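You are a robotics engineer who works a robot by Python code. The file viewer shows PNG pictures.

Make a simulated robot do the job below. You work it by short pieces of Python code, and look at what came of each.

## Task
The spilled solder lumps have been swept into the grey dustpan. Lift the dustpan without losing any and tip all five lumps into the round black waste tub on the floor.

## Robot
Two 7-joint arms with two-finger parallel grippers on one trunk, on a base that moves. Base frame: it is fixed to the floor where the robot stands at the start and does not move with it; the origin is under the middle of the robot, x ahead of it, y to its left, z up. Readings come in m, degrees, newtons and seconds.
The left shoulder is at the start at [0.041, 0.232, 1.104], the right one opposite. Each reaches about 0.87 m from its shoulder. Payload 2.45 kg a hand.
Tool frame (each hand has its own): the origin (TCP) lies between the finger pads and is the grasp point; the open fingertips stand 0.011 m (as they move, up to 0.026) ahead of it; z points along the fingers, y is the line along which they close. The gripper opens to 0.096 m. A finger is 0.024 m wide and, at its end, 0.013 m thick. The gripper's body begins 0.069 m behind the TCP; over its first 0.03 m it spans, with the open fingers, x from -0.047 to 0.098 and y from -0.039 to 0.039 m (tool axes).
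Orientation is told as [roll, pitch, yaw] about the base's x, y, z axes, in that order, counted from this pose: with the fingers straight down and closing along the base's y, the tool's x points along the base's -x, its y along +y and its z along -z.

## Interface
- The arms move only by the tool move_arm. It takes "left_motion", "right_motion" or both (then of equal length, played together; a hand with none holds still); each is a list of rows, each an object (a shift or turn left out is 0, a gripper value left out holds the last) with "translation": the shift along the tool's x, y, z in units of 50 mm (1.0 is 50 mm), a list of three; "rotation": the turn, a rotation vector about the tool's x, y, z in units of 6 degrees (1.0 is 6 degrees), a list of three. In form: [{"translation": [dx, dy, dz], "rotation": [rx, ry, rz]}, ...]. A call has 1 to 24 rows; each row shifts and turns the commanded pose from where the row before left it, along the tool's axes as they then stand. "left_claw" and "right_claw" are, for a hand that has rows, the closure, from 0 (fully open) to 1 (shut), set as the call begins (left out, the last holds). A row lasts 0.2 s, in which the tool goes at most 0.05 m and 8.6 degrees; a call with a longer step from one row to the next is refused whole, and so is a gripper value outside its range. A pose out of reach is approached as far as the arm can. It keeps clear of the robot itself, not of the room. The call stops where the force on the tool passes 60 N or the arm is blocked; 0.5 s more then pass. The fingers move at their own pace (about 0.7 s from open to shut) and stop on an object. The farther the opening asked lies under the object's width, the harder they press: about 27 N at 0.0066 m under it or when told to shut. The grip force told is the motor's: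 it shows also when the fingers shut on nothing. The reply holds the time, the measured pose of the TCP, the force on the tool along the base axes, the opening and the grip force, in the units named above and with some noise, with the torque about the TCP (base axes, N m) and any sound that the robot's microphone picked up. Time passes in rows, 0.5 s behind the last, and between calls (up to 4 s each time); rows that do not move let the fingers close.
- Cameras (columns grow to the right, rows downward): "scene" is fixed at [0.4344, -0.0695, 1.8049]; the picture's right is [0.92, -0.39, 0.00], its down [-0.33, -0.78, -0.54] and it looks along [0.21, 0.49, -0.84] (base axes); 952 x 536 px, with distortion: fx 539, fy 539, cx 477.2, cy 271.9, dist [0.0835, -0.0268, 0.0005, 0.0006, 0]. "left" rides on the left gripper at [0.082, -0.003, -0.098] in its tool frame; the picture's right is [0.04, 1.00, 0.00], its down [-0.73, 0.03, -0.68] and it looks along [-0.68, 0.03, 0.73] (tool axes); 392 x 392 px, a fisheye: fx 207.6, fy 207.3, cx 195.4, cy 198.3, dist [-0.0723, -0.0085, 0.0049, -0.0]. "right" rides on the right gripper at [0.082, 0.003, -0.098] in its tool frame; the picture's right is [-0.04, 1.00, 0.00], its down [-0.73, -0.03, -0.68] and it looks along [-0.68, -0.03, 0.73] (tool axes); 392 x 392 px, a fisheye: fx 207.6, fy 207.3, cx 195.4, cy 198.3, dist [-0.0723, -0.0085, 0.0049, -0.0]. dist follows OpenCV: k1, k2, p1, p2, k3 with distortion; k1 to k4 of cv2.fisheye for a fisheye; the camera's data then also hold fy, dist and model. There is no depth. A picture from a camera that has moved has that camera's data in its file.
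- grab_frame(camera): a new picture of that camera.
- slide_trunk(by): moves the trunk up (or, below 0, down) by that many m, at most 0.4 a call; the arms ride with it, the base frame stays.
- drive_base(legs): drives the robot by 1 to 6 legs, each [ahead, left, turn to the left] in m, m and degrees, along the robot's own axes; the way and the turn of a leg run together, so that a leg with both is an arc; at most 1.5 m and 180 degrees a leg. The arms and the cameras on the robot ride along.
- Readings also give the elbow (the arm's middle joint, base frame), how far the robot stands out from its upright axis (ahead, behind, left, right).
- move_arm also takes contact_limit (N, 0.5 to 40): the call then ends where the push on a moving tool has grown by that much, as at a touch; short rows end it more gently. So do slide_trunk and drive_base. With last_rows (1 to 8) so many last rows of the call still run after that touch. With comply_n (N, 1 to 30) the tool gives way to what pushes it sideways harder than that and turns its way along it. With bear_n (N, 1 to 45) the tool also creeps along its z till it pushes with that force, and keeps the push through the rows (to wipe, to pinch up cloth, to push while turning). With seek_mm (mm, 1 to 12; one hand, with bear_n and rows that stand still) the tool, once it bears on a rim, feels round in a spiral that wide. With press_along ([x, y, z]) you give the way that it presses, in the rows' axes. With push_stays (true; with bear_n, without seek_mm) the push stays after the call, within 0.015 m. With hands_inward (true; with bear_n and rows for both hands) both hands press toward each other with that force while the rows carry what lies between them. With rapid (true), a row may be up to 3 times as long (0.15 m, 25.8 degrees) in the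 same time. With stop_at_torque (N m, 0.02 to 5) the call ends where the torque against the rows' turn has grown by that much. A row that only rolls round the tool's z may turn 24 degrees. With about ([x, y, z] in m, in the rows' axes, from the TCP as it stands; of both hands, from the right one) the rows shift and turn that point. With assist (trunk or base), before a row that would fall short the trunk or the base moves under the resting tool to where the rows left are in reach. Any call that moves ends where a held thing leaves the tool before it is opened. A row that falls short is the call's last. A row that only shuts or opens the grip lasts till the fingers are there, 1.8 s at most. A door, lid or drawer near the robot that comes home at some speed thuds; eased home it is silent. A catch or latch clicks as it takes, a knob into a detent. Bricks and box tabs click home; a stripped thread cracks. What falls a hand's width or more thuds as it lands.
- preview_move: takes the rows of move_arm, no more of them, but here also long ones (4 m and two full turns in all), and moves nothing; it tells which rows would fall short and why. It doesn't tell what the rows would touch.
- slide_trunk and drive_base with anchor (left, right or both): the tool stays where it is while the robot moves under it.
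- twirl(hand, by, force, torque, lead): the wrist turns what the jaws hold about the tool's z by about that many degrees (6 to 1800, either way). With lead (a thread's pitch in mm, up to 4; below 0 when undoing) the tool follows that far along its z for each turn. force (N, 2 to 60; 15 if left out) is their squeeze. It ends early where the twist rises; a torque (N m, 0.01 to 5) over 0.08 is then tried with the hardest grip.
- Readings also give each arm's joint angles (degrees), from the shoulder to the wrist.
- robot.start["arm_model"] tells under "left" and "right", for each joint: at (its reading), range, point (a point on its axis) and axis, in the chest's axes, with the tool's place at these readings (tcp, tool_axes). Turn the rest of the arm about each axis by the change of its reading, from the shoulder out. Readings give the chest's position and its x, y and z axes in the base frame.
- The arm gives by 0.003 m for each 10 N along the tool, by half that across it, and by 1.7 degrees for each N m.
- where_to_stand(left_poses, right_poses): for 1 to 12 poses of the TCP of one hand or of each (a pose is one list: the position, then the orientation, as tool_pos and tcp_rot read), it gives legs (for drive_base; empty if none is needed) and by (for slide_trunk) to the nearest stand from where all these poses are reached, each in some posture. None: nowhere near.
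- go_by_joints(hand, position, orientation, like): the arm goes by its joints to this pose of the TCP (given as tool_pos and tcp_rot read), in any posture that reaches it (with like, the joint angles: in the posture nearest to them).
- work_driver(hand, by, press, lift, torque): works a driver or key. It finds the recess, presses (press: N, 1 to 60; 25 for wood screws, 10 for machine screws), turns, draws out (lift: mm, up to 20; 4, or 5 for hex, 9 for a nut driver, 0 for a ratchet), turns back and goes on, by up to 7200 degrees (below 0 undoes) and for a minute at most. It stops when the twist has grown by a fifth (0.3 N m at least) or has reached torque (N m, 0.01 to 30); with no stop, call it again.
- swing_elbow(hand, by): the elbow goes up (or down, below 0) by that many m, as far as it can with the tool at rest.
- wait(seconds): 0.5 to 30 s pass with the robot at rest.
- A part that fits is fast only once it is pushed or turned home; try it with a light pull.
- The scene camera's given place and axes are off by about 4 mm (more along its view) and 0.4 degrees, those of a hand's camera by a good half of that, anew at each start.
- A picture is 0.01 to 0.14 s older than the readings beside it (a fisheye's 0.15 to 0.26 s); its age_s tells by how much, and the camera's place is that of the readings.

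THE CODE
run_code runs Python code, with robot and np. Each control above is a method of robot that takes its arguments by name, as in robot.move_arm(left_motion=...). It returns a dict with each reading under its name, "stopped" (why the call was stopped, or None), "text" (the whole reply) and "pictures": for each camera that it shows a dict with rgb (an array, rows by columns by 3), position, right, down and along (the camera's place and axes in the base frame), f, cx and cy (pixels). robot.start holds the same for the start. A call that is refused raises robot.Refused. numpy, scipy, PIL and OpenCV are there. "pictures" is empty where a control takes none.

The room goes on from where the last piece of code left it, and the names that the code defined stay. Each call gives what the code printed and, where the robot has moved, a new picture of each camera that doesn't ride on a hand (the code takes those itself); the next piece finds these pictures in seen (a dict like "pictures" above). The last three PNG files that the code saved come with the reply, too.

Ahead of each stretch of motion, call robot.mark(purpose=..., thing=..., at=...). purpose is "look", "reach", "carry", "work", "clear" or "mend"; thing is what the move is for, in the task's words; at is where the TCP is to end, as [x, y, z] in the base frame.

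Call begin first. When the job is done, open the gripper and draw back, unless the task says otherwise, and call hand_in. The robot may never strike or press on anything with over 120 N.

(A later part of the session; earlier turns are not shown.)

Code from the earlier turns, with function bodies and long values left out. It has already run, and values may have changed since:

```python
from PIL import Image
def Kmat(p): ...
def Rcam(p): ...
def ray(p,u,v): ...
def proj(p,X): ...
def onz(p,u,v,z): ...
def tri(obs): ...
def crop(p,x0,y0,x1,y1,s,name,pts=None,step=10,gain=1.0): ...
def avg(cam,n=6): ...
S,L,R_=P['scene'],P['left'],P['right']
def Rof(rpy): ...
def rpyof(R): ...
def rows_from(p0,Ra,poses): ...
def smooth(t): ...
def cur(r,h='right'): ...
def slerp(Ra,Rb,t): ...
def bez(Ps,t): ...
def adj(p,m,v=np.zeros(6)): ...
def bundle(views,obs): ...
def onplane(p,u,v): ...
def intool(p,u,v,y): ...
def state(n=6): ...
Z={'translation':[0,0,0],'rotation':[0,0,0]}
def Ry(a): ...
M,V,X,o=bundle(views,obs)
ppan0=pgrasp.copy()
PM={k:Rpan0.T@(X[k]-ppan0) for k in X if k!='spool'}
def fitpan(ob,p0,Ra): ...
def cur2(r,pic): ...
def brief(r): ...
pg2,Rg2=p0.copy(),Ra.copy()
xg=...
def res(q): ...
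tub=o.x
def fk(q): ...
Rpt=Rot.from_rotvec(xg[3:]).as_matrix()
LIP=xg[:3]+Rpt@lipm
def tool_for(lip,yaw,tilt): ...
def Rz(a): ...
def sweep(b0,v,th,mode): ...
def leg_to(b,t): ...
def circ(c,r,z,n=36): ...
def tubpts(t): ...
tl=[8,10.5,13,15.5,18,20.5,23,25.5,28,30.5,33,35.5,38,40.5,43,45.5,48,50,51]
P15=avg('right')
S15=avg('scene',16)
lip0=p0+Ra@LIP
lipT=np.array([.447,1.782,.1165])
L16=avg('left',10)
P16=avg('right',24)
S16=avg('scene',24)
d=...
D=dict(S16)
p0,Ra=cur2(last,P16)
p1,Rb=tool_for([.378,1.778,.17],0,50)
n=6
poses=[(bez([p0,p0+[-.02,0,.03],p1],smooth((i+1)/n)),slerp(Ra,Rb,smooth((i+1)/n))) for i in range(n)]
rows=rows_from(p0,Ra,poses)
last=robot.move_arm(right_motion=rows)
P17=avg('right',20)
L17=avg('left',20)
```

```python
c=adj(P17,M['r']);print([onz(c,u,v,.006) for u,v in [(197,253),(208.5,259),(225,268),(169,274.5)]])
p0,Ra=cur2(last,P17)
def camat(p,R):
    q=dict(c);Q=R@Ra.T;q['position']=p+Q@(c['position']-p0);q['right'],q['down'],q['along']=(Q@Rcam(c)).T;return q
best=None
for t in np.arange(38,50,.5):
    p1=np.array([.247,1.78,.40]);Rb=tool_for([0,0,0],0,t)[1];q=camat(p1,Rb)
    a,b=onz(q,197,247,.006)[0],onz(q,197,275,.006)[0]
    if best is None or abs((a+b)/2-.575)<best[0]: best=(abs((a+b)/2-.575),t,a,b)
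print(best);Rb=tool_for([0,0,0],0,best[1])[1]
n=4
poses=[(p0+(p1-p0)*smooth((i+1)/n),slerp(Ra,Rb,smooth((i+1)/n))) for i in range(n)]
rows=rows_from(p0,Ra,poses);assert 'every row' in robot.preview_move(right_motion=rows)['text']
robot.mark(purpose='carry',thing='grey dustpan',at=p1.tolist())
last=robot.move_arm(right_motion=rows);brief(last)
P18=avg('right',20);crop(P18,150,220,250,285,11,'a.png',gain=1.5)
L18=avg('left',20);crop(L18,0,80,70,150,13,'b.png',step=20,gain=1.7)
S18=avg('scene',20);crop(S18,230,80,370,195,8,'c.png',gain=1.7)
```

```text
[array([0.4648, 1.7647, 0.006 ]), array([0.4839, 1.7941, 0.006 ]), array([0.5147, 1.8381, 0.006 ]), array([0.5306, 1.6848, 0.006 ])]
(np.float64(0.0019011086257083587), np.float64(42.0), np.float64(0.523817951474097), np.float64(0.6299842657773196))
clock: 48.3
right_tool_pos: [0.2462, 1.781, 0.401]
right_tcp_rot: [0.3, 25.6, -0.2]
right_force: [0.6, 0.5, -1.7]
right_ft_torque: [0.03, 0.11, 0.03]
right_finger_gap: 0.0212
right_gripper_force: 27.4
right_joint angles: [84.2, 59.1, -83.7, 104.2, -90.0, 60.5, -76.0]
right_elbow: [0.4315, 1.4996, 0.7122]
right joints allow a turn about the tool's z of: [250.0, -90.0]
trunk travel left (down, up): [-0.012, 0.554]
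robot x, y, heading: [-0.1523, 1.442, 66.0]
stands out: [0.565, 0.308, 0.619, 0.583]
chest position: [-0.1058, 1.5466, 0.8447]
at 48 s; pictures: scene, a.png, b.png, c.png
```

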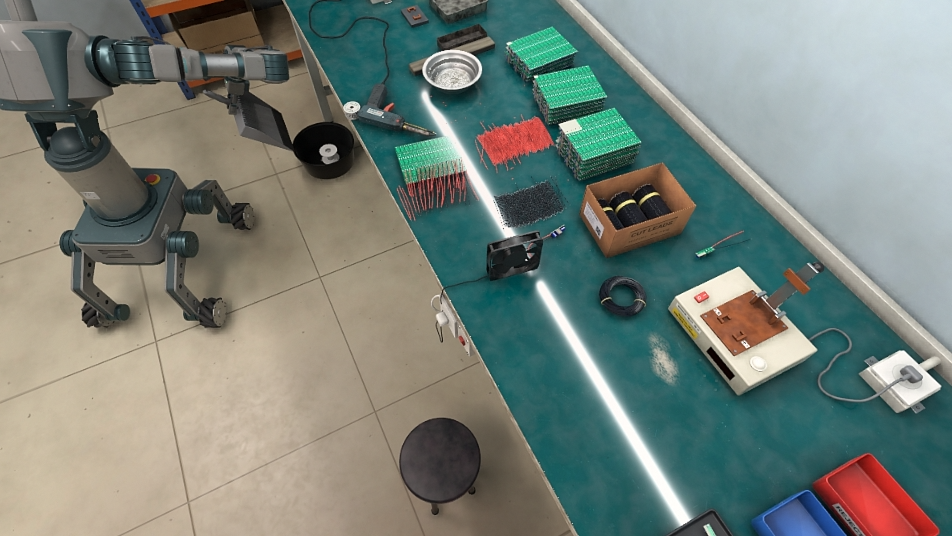

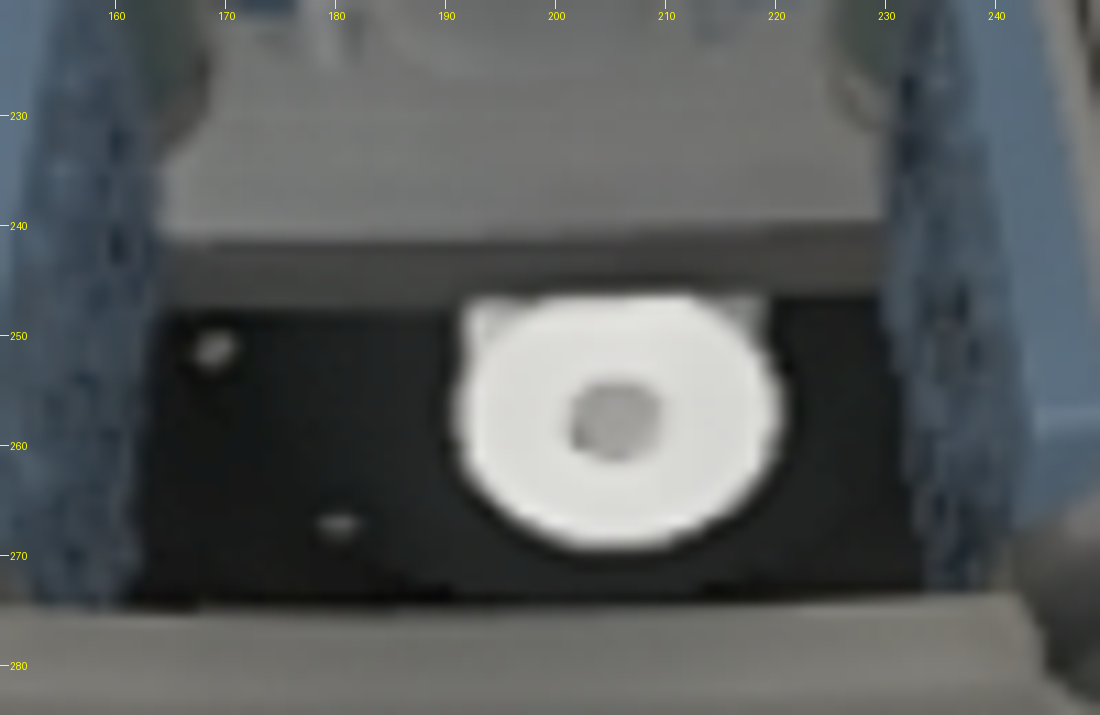

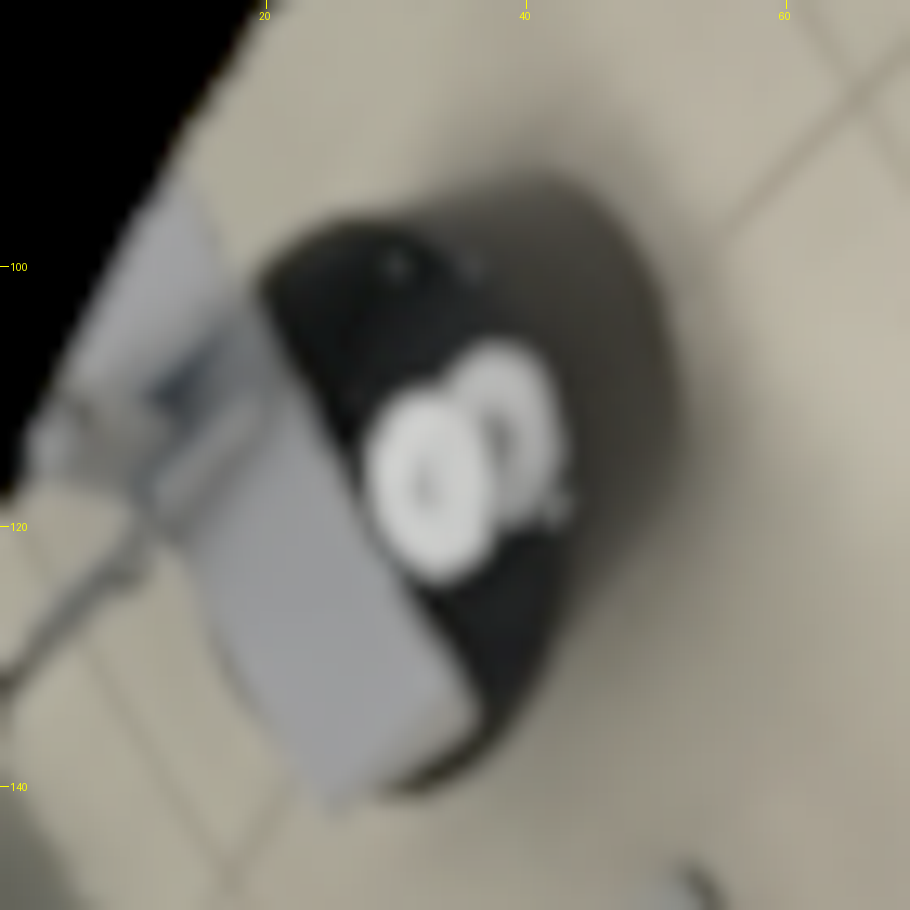

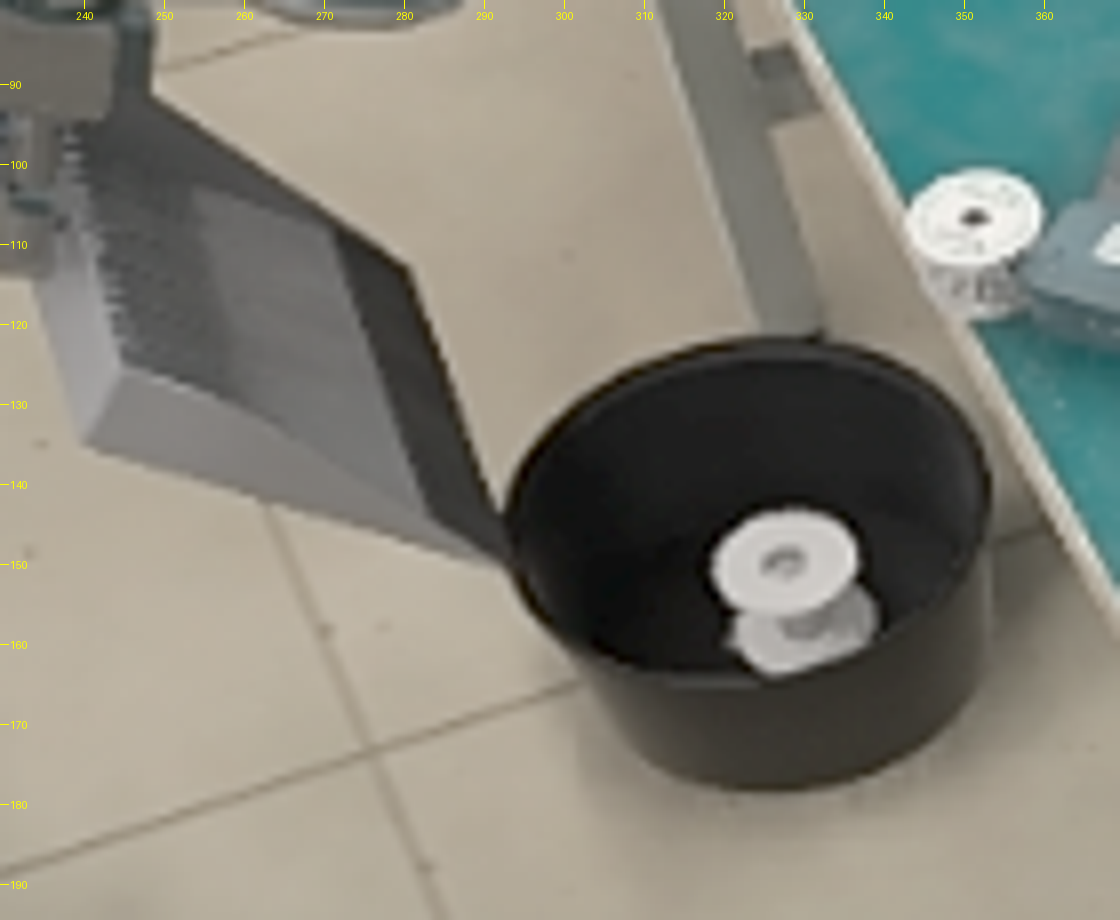

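```python
c=adj(P18,M['r']);q=[onz(c,u,v,.006) for u,v in [(169,251.3),(180,267)]];print(q,[np.linalg.norm(x[:2]-tub[:2]) for x in q])
p0,Ra=cur2(last,P18)
p1=np.array([.232,1.78,.47]);Rb=tool_for([0,0,0],-3,0)[1]
n=9
poses=[(p0+(p1-p0)*smooth((i+1)/n),slerp(Ra,Rb,smooth((i+1)/n))) for i in range(n)]
rows=rows_from(p0,Ra,poses);assert 'every row' in robot.preview_move(right_motion=rows)['text']
robot.mark(purpose='carry',thing='grey dustpan',at=[.30,1.72,.92])
last=robot.move_arm(right_motion=rows);brief(last)
assert last['stopped'] is None and last['right_elbow'][0]<.445
last=robot.slide_trunk(by=0.26);brief(last)
assert last['stopped'] is None
p0,Ra=cur(last);p1=np.array([.30,1.72,.92]);Rb=tool_for([0,0,0],-10,0)[1]
n=9
poses=[(bez([p0,p0+[0,0,.13],p1],smooth((i+1)/n)),slerp(Ra,Rb,smooth((i+1)/n))) for i in range(n)]
print(np.array([p+R@LIP for p,R in poses])[:,[0,2]].T)
rows=rows_from(p0,Ra,poses);assert 'every row' in robot.preview_move(right_motion=rows)['text']
last=robot.move_arm(right_motion=rows);print(last['text'])
```

```text
[array([0.537 , 1.6856, 0.006 ]), array([0.5961, 1.7136, 0.006 ])] [np.float64(0.10124361602528005), np.float64(0.10648801813812392)]
clock: 50.6
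right_tool_pos: [0.233, 1.7794, 0.4698]
right_tcp_rot: [0.5, -16.5, -3.5]
right_force: [0.0, -0.4, -2.2]
right_ft_torque: [0.02, 0.25, -0.01]
right_finger_gap: 0.0212
right_gripper_force: 27.0
right_joint angles: [97.0, 47.5, -92.9, 125.3, -125.5, 96.6, -30.4]
right_elbow: [0.4164, 1.5804, 0.7269]
right joints allow a turn about the tool's z of: [220.0, -150.0]
trunk travel left (down, up): [-0.012, 0.554]
robot x, y, heading: [-0.1523, 1.442, 66.0]
stands out: [0.545, 0.308, 0.62, 0.53]
chest position: [-0.1061, 1.547, 0.8443]
clock: 54.2
right_tool_pos: [0.2317, 1.7808, 0.7295]
right_tcp_rot: [0.4, -16.8, -3.4]
right_force: [0.3, -0.3, -2.1]
right_ft_torque: [0.01, 0.24, 0.03]
right_finger_gap: 0.0212
right_gripper_force: 27.0
right_joint angles: [72.2, 41.5, -89.7, 107.3, -123.6, 92.7, -42.3]
right_elbow: [0.3651, 1.5334, 0.9906]
trunk travel left (down, up): [-0.272, 0.294]
robot x, y, heading: [-0.1524, 1.4419, 66.0]
stands out: [0.546, 0.309, 0.586, 0.501]
chest position: [-0.144, 1.4653, 1.1056]
[[0.4655 0.4664 0.4695 0.4764 0.4871 0.5007 0.5148 0.5259 0.5303]
 [0.705  0.7278 0.7587 0.7922 0.8236 0.85   0.8695 0.8816 0.8858]]
clock: 56.7
left_tool_pos: [-0.2677, 2.0284, 0.9967]
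left_tcp_rot: [-0.1, -0.1, 66.2]
left_force: [0.3, 0.9, -0.6]
left_ft_torque: [0.01, -0.02, 0.01]
left_finger_gap: 0.0959
left_gripper_force: 0.1
left_joint angles: [82.2, 56.8, -54.1, 100.3, 86.5, -115.0, 40.4]
left_elbow: [-0.5147, 1.8717, 1.0742]
right_tool_pos: [0.3036, 1.7187, 0.9218]
right_tcp_rot: [0.2, -16.4, -10.6]
right_force: [0.4, 0.3, -3.2]
right_ft_torque: [0.04, 0.26, -0.01]
right_finger_gap: 0.0212
right_gripper_force: 26.9
right_joint angles: [94.3, 59.3, -84.8, 120.7, -100.3, 105.5, -43.8]
right_elbow: [0.4117, 1.4541, 1.1018]
right joints allow a turn about the tool's z of: [210.0, -130.0]
trunk travel left (down, up): [-0.272, 0.294]
robot x, y, heading: [-0.1523, 1.4419, 66.0]
stands out: [0.545, 0.309, 0.585, 0.58]
chest position: [-0.143, 1.464, 1.1046]
chest axes: [[0.4023, 0.9095, -0.1046], [-0.9145, 0.4045, 0.0], [0.0423, 0.0957, 0.9945]]
at 57 s; pictures: scene
```

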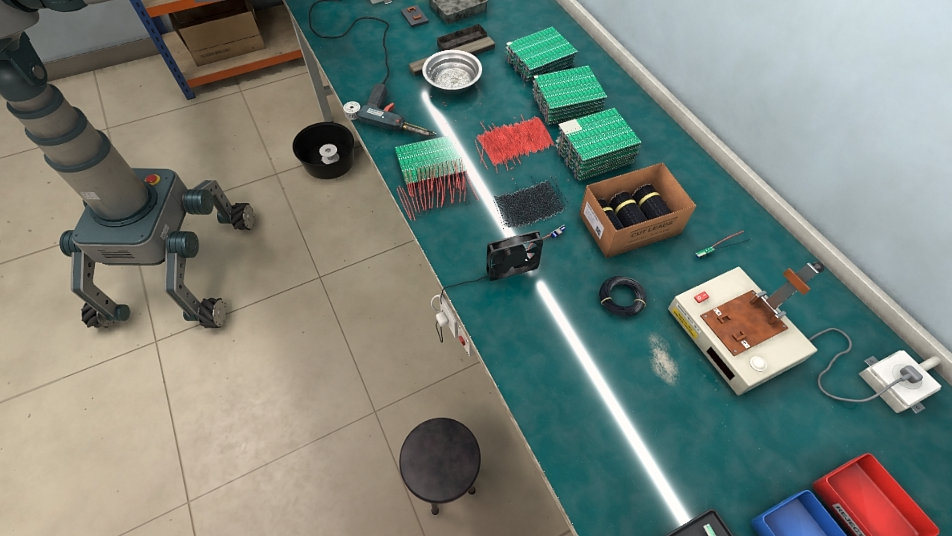

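```python
b=np.array(last['robot x, y, heading']);p0,Ra=cur(last)
cor=np.array([p0+Ra@(xg[:3]+Rpt@PM[k]) for k in ['bnb','bfb','lipf','lipn']])
loc=(cor-[b[0],b[1],0])@Rz(b[2]);edge=np.concatenate([np.linspace(loc[i],loc[(i+1)%4],10) for i in range(4)])
w1=[-.08,.79,10];w2=[.155,.725,0]
l1,l2=leg_to(b,w1),leg_to(w1,w2)
s1,s2=sweep(b,l1[:2],l1[2],'twist'),sweep(w1,l2[:2],l2[2],'twist');print(l1,s1,l2,s2)
assert min(s1[1],s2[1])>.065
robot.mark(purpose='carry',thing='grey dustpan',at=pg2.tolist())
last=robot.drive_base(legs=[l1,l2]);brief(last)
P19=avg('right');crop(P19,0,0,392,392,2,'a.png',step=20)
```

```text
[-0.3584756526461974, -0.5810704692059816, -56.0] (array([-0.08,  0.79,  0.  ]), np.float64(0.06068928139068363), np.float64(0.7570389687910317)) [0.22873083440207403, -0.08534253377739563, -10.0] (array([0.155, 0.725, 0.   ]), np.float64(0.05837102269956174), np.float64(0.7660077574820496))
Traceback (most recent call last):
  File "code33", line 8, in <module>
    assert min(s1[1],s2[1])>.065
           ^^^^^^^^^^^^^^^^^^^^^
AssertionError
at 57 s; pictures: none, as the robot has not moved
```

```python
w1=[-.11,.77,8]
l1,l2=leg_to(b,w1),leg_to(w1,w2)
s1,s2=sweep(b,l1[:2],l1[2],'twist'),sweep(w1,l2[:2],l2[2],'twist');print(l1,s1,l2,s2)
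assert min(s1[1],s2[1])>.065
robot.mark(purpose='carry',thing='grey dustpan',at=pg2.tolist())
last=robot.drive_base(legs=[l1,l2]);brief(last)
P19=avg('right');crop(P19,0,0,392,392,2,'a.png',step=20)
```

```text
[-0.3868858707949901, -0.5867955286426081, -58.0] (array([-0.11,  0.77,  0.  ]), np.float64(0.07790064295580794), np.float64(0.7459903106398248)) [0.2614277414393945, -0.06342735812466557, -8.0] (array([0.155, 0.725, 0.   ]), np.float64(0.06834368471362176), np.float64(0.76583252621769))
clock: 62.6
right_tool_pos: [0.6064, 0.4259, 0.9219]
right_tcp_rot: [0.4, -16.4, -76.1]
right_force: [0.0, -0.3, -2.5]
right_ft_torque: [0.23, 0.06, 0.04]
right_finger_gap: 0.0212
right_gripper_force: 27.1
right_joint angles: [94.3, 59.2, -84.8, 120.8, -100.3, 105.5, -43.7]
right_elbow: [0.415, 0.2175, 1.1027]
trunk travel left (down, up): [-0.273, 0.293]
robot x, y, heading: [0.1649, 0.7272, 0.6]
stands out: [0.545, 0.304, 0.585, 0.58]
chest position: [0.1888, 0.7266, 1.1047]
cut short: leg 1
at 63 s; pictures: scene, a.png
```

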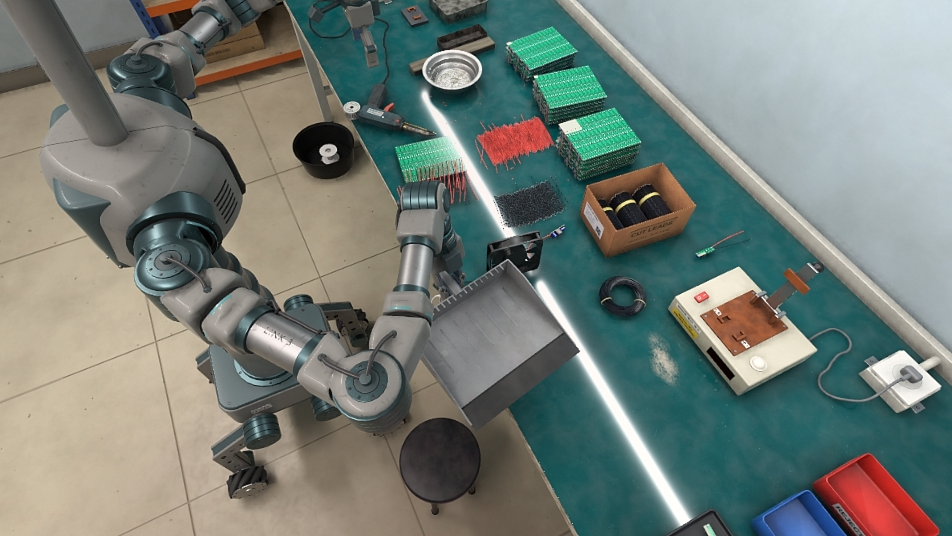

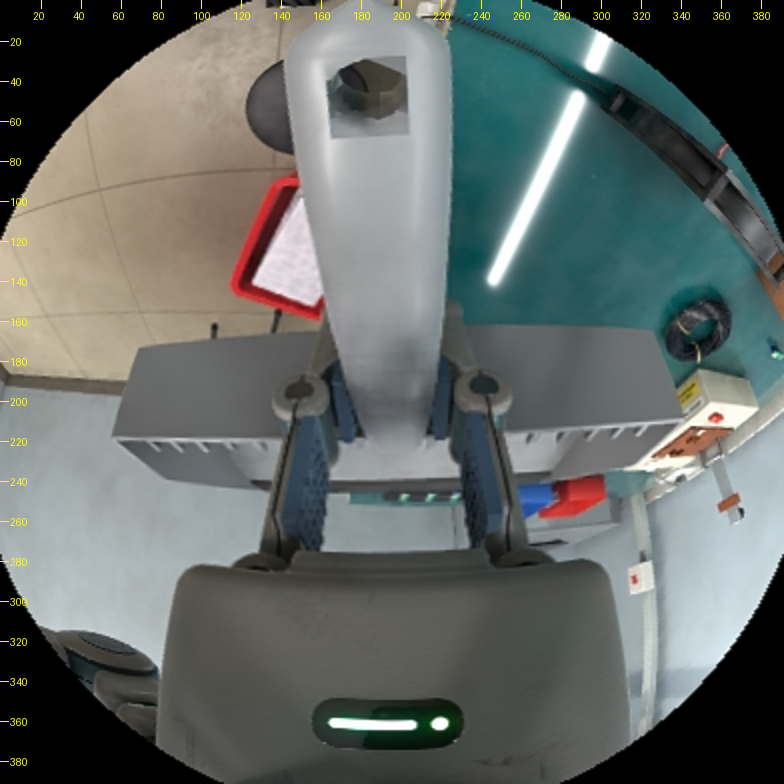

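```python
print({k:v for k,v in last.items() if k in('stopped','cut short','heard')})
p0,Ra=cur2(last,P19)
Rb=Rof([0,0,-86.3])@Ry(-.6)@Rpt.T;p1=np.array([.776,.280,.7855]);print(pg2,ppan0-Rb@xg[:3],rpyof(Rb))
pa=p1+[0,0,.012]
n=13
poses=[(bez([p0,p0+[.06,-.10,0],p1+[0,0,.10],pa],smooth((i+1)/n)),slerp(Ra,Rb,smooth(min(1,(i+1)/(n-2))))) for i in range(n)]
poses+=[(p1+[0,0,d],Rb) for d in (.007,.003,0)]
rows=rows_from(p0,Ra,poses)+[Z,Z];assert 'every row' in robot.preview_move(right_motion=rows)['text']
robot.mark(purpose='carry',thing='grey dustpan',at=p1.tolist())
last=robot.move_arm(right_motion=rows);brief(last)
P20=avg('right');crop(P20,0,0,392,392,2,'a.png',step=20)
```

```text
{'stopped': None, 'cut short': 'leg 1'}
[0.7751 0.286  0.7853] [0.7751 0.2798 0.7839] [  0.4738 -17.1708 -86.7905]
clock: 66.9
right_tool_pos: [0.7766, 0.2802, 0.7873]
right_tcp_rot: [0.6, -17.2, -86.7]
right_force: [0.7, 0.3, -1.8]
right_mean force: [0.01, 0.2, -2.66]
right_ft_torque: [0.25, -0.01, -0.03]
right_finger_gap: 0.0212
right_gripper_force: 26.7
right_joint angles: [82.8, 46.5, -87.9, 64.6, -111.8, 83.9, -71.8]
right_elbow: [0.4611, 0.2695, 1.0474]
right joints allow a turn about the tool's z of: [250.0, -100.0]
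trunk travel left (down, up): [-0.273, 0.293]
robot x, y, heading: [0.1649, 0.7273, 0.6]
stands out: [0.652, 0.304, 0.585, 0.526]
chest position: [0.1897, 0.7271, 1.1059]
at 67 s; pictures: scene, a.png
```

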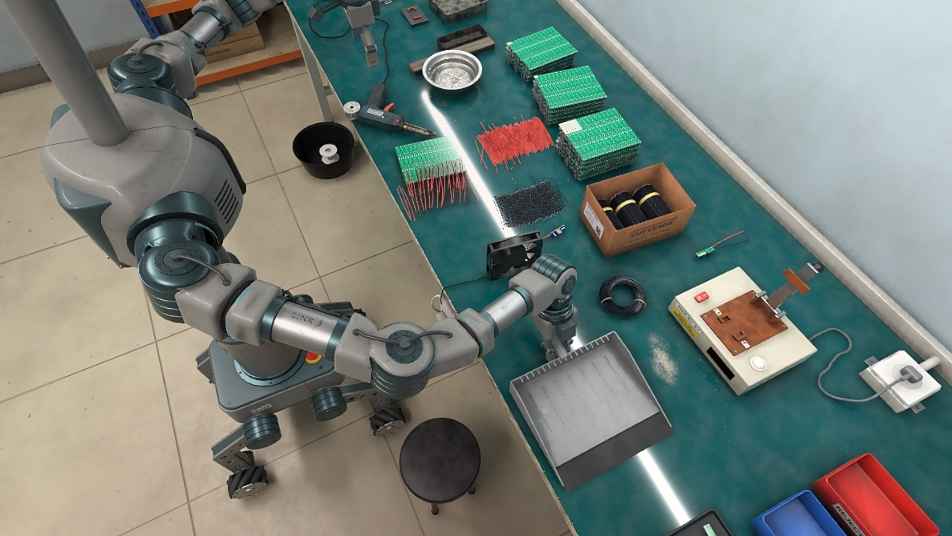

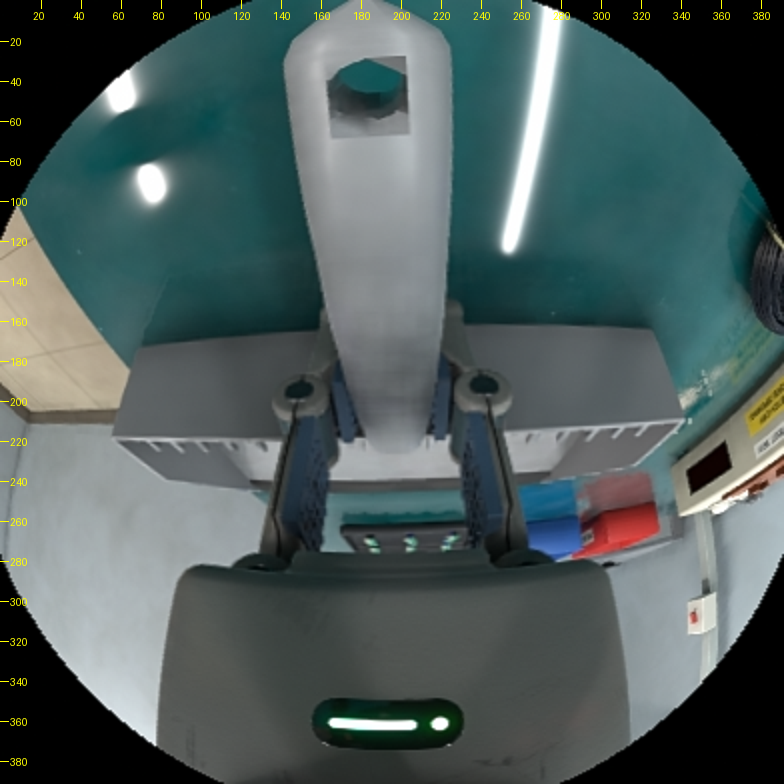

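```python
p0,Ra=cur2(last,P20);print(p0)
p1=p0-[0,0,.0028]
robot.mark(purpose='carry',thing='grey dustpan',at=p1.tolist())
last=robot.move_arm(right_motion=rows_from(p0,Ra,[(p1,Ra)])+[Z,Z]);brief(last)
if last['right_mean force'][2]>-1.5 or last['right_ft_torque'][0]<.1:
    p0,Ra=cur(last);p2=np.array([.66,.36,.96]);Rb=Rof([0,-5,-80])
    n=10
    poses=[(p0,Ra),(p0,Ra)]+[(bez([p0,p0-Ra[:,2]*.07,p0+[0,.03,.16],p2],smooth((i+1)/n)),slerp(Ra,Rb,smooth((i+1)/n)**2)) for i in range(n)]
    rows=rows_from(p0,Ra,poses);assert 'every row' in robot.preview_move(right_motion=rows)['text']
    robot.mark(purpose='clear',thing='grey dustpan',at=p2.tolist())
    last=robot.move_arm(right_motion=rows,right_claw=0.0);brief(last)
    SF=avg('scene',10)
    A=SF['rgb'].astype(float);B=S['rgb'].astype(float);A*=B[50:250,700:900].mean((0,1))/A[50:250,700:900].mean((0,1))
    Image.fromarray(np.clip(np.abs(A-B)*4,0,255).astype(np.uint8)).resize((1428,804)).save('a.png')
    crop(SF,490,290,690,500,5,'b.png')
```

```text
[0.7762 0.2799 0.7843]
clock: 67.6
right_tool_pos: [0.7762, 0.2809, 0.7855]
right_tcp_rot: [0.3, -17.4, -86.7]
right_force: [0.4, -1.9, 2.4]
right_mean force: [0.11, -0.98, 1.39]
right_ft_torque: [0.11, 0.12, 0.0]
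right_finger_gap: 0.0212
right_gripper_force: 27.3
right_joint angles: [82.7, 46.2, -88.0, 64.2, -111.9, 83.9, -71.9]
right_elbow: [0.4638, 0.272, 1.0479]
right joints allow a turn about the tool's z of: [250.0, -100.0]
trunk travel left (down, up): [-0.273, 0.293]
robot x, y, heading: [0.1649, 0.7273, 0.6]
stands out: [0.653, 0.304, 0.586, 0.524]
chest position: [0.1892, 0.7274, 1.106]
clock: 72.1
right_tool_pos: [0.6584, 0.3594, 0.9561]
right_tcp_rot: [0.2, -5.0, -79.9]
right_force: [0.4, 0.6, 0.0]
right_ft_torque: [0.0, -0.02, 0.01]
right_finger_gap: 0.0957
right_gripper_force: 0.1
right_joint angles: [93.5, 63.4, -77.0, 102.2, -93.3, 103.1, -61.5]
right_elbow: [0.3914, 0.2001, 1.1034]
right joints allow a turn about the tool's z of: [230.0, -110.0]
trunk travel left (down, up): [-0.273, 0.293]
robot x, y, heading: [0.1648, 0.7273, 0.6]
stands out: [0.56, 0.304, 0.585, 0.599]
chest position: [0.1894, 0.7264, 1.1057]
at 72 s; pictures: scene, a.png, b.png
```

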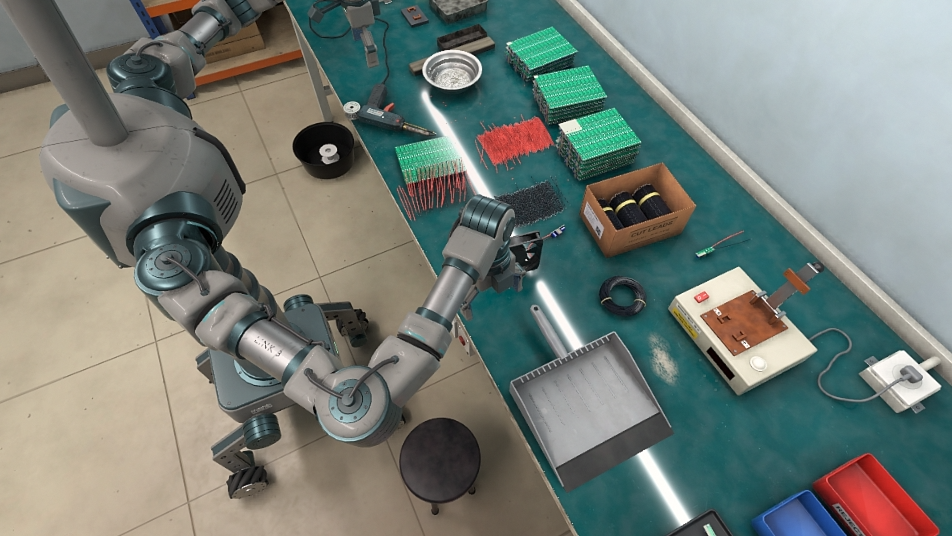

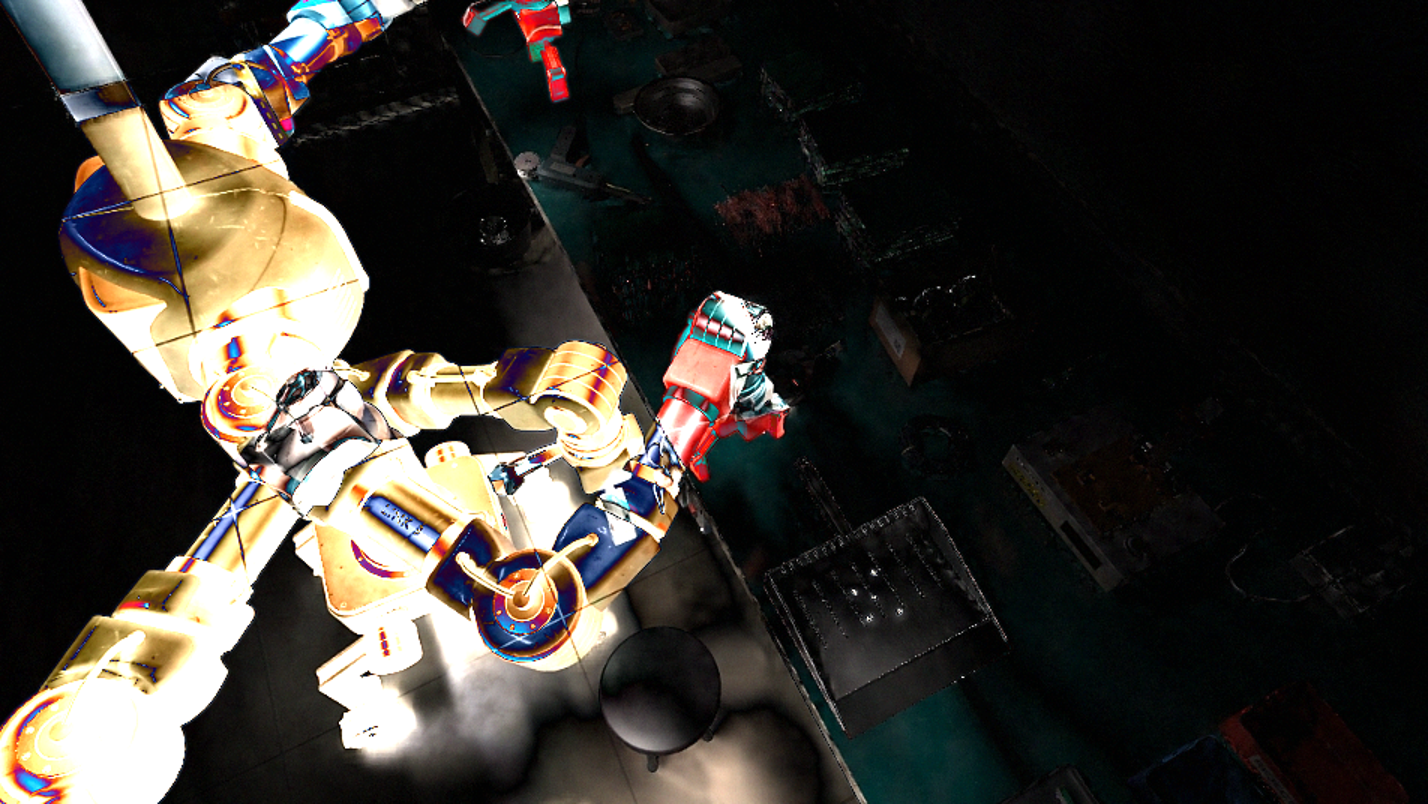

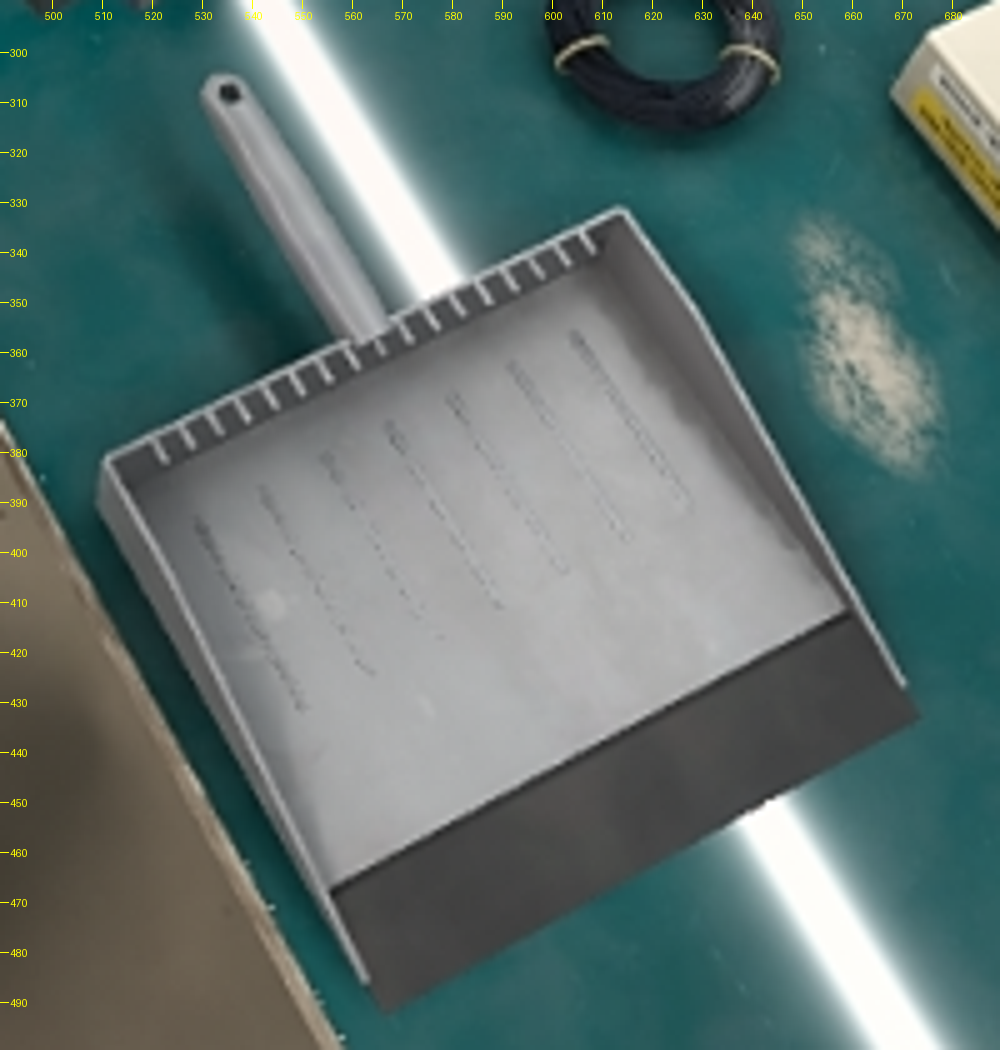

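Request:
hand_in()

```text
Handed in.
```

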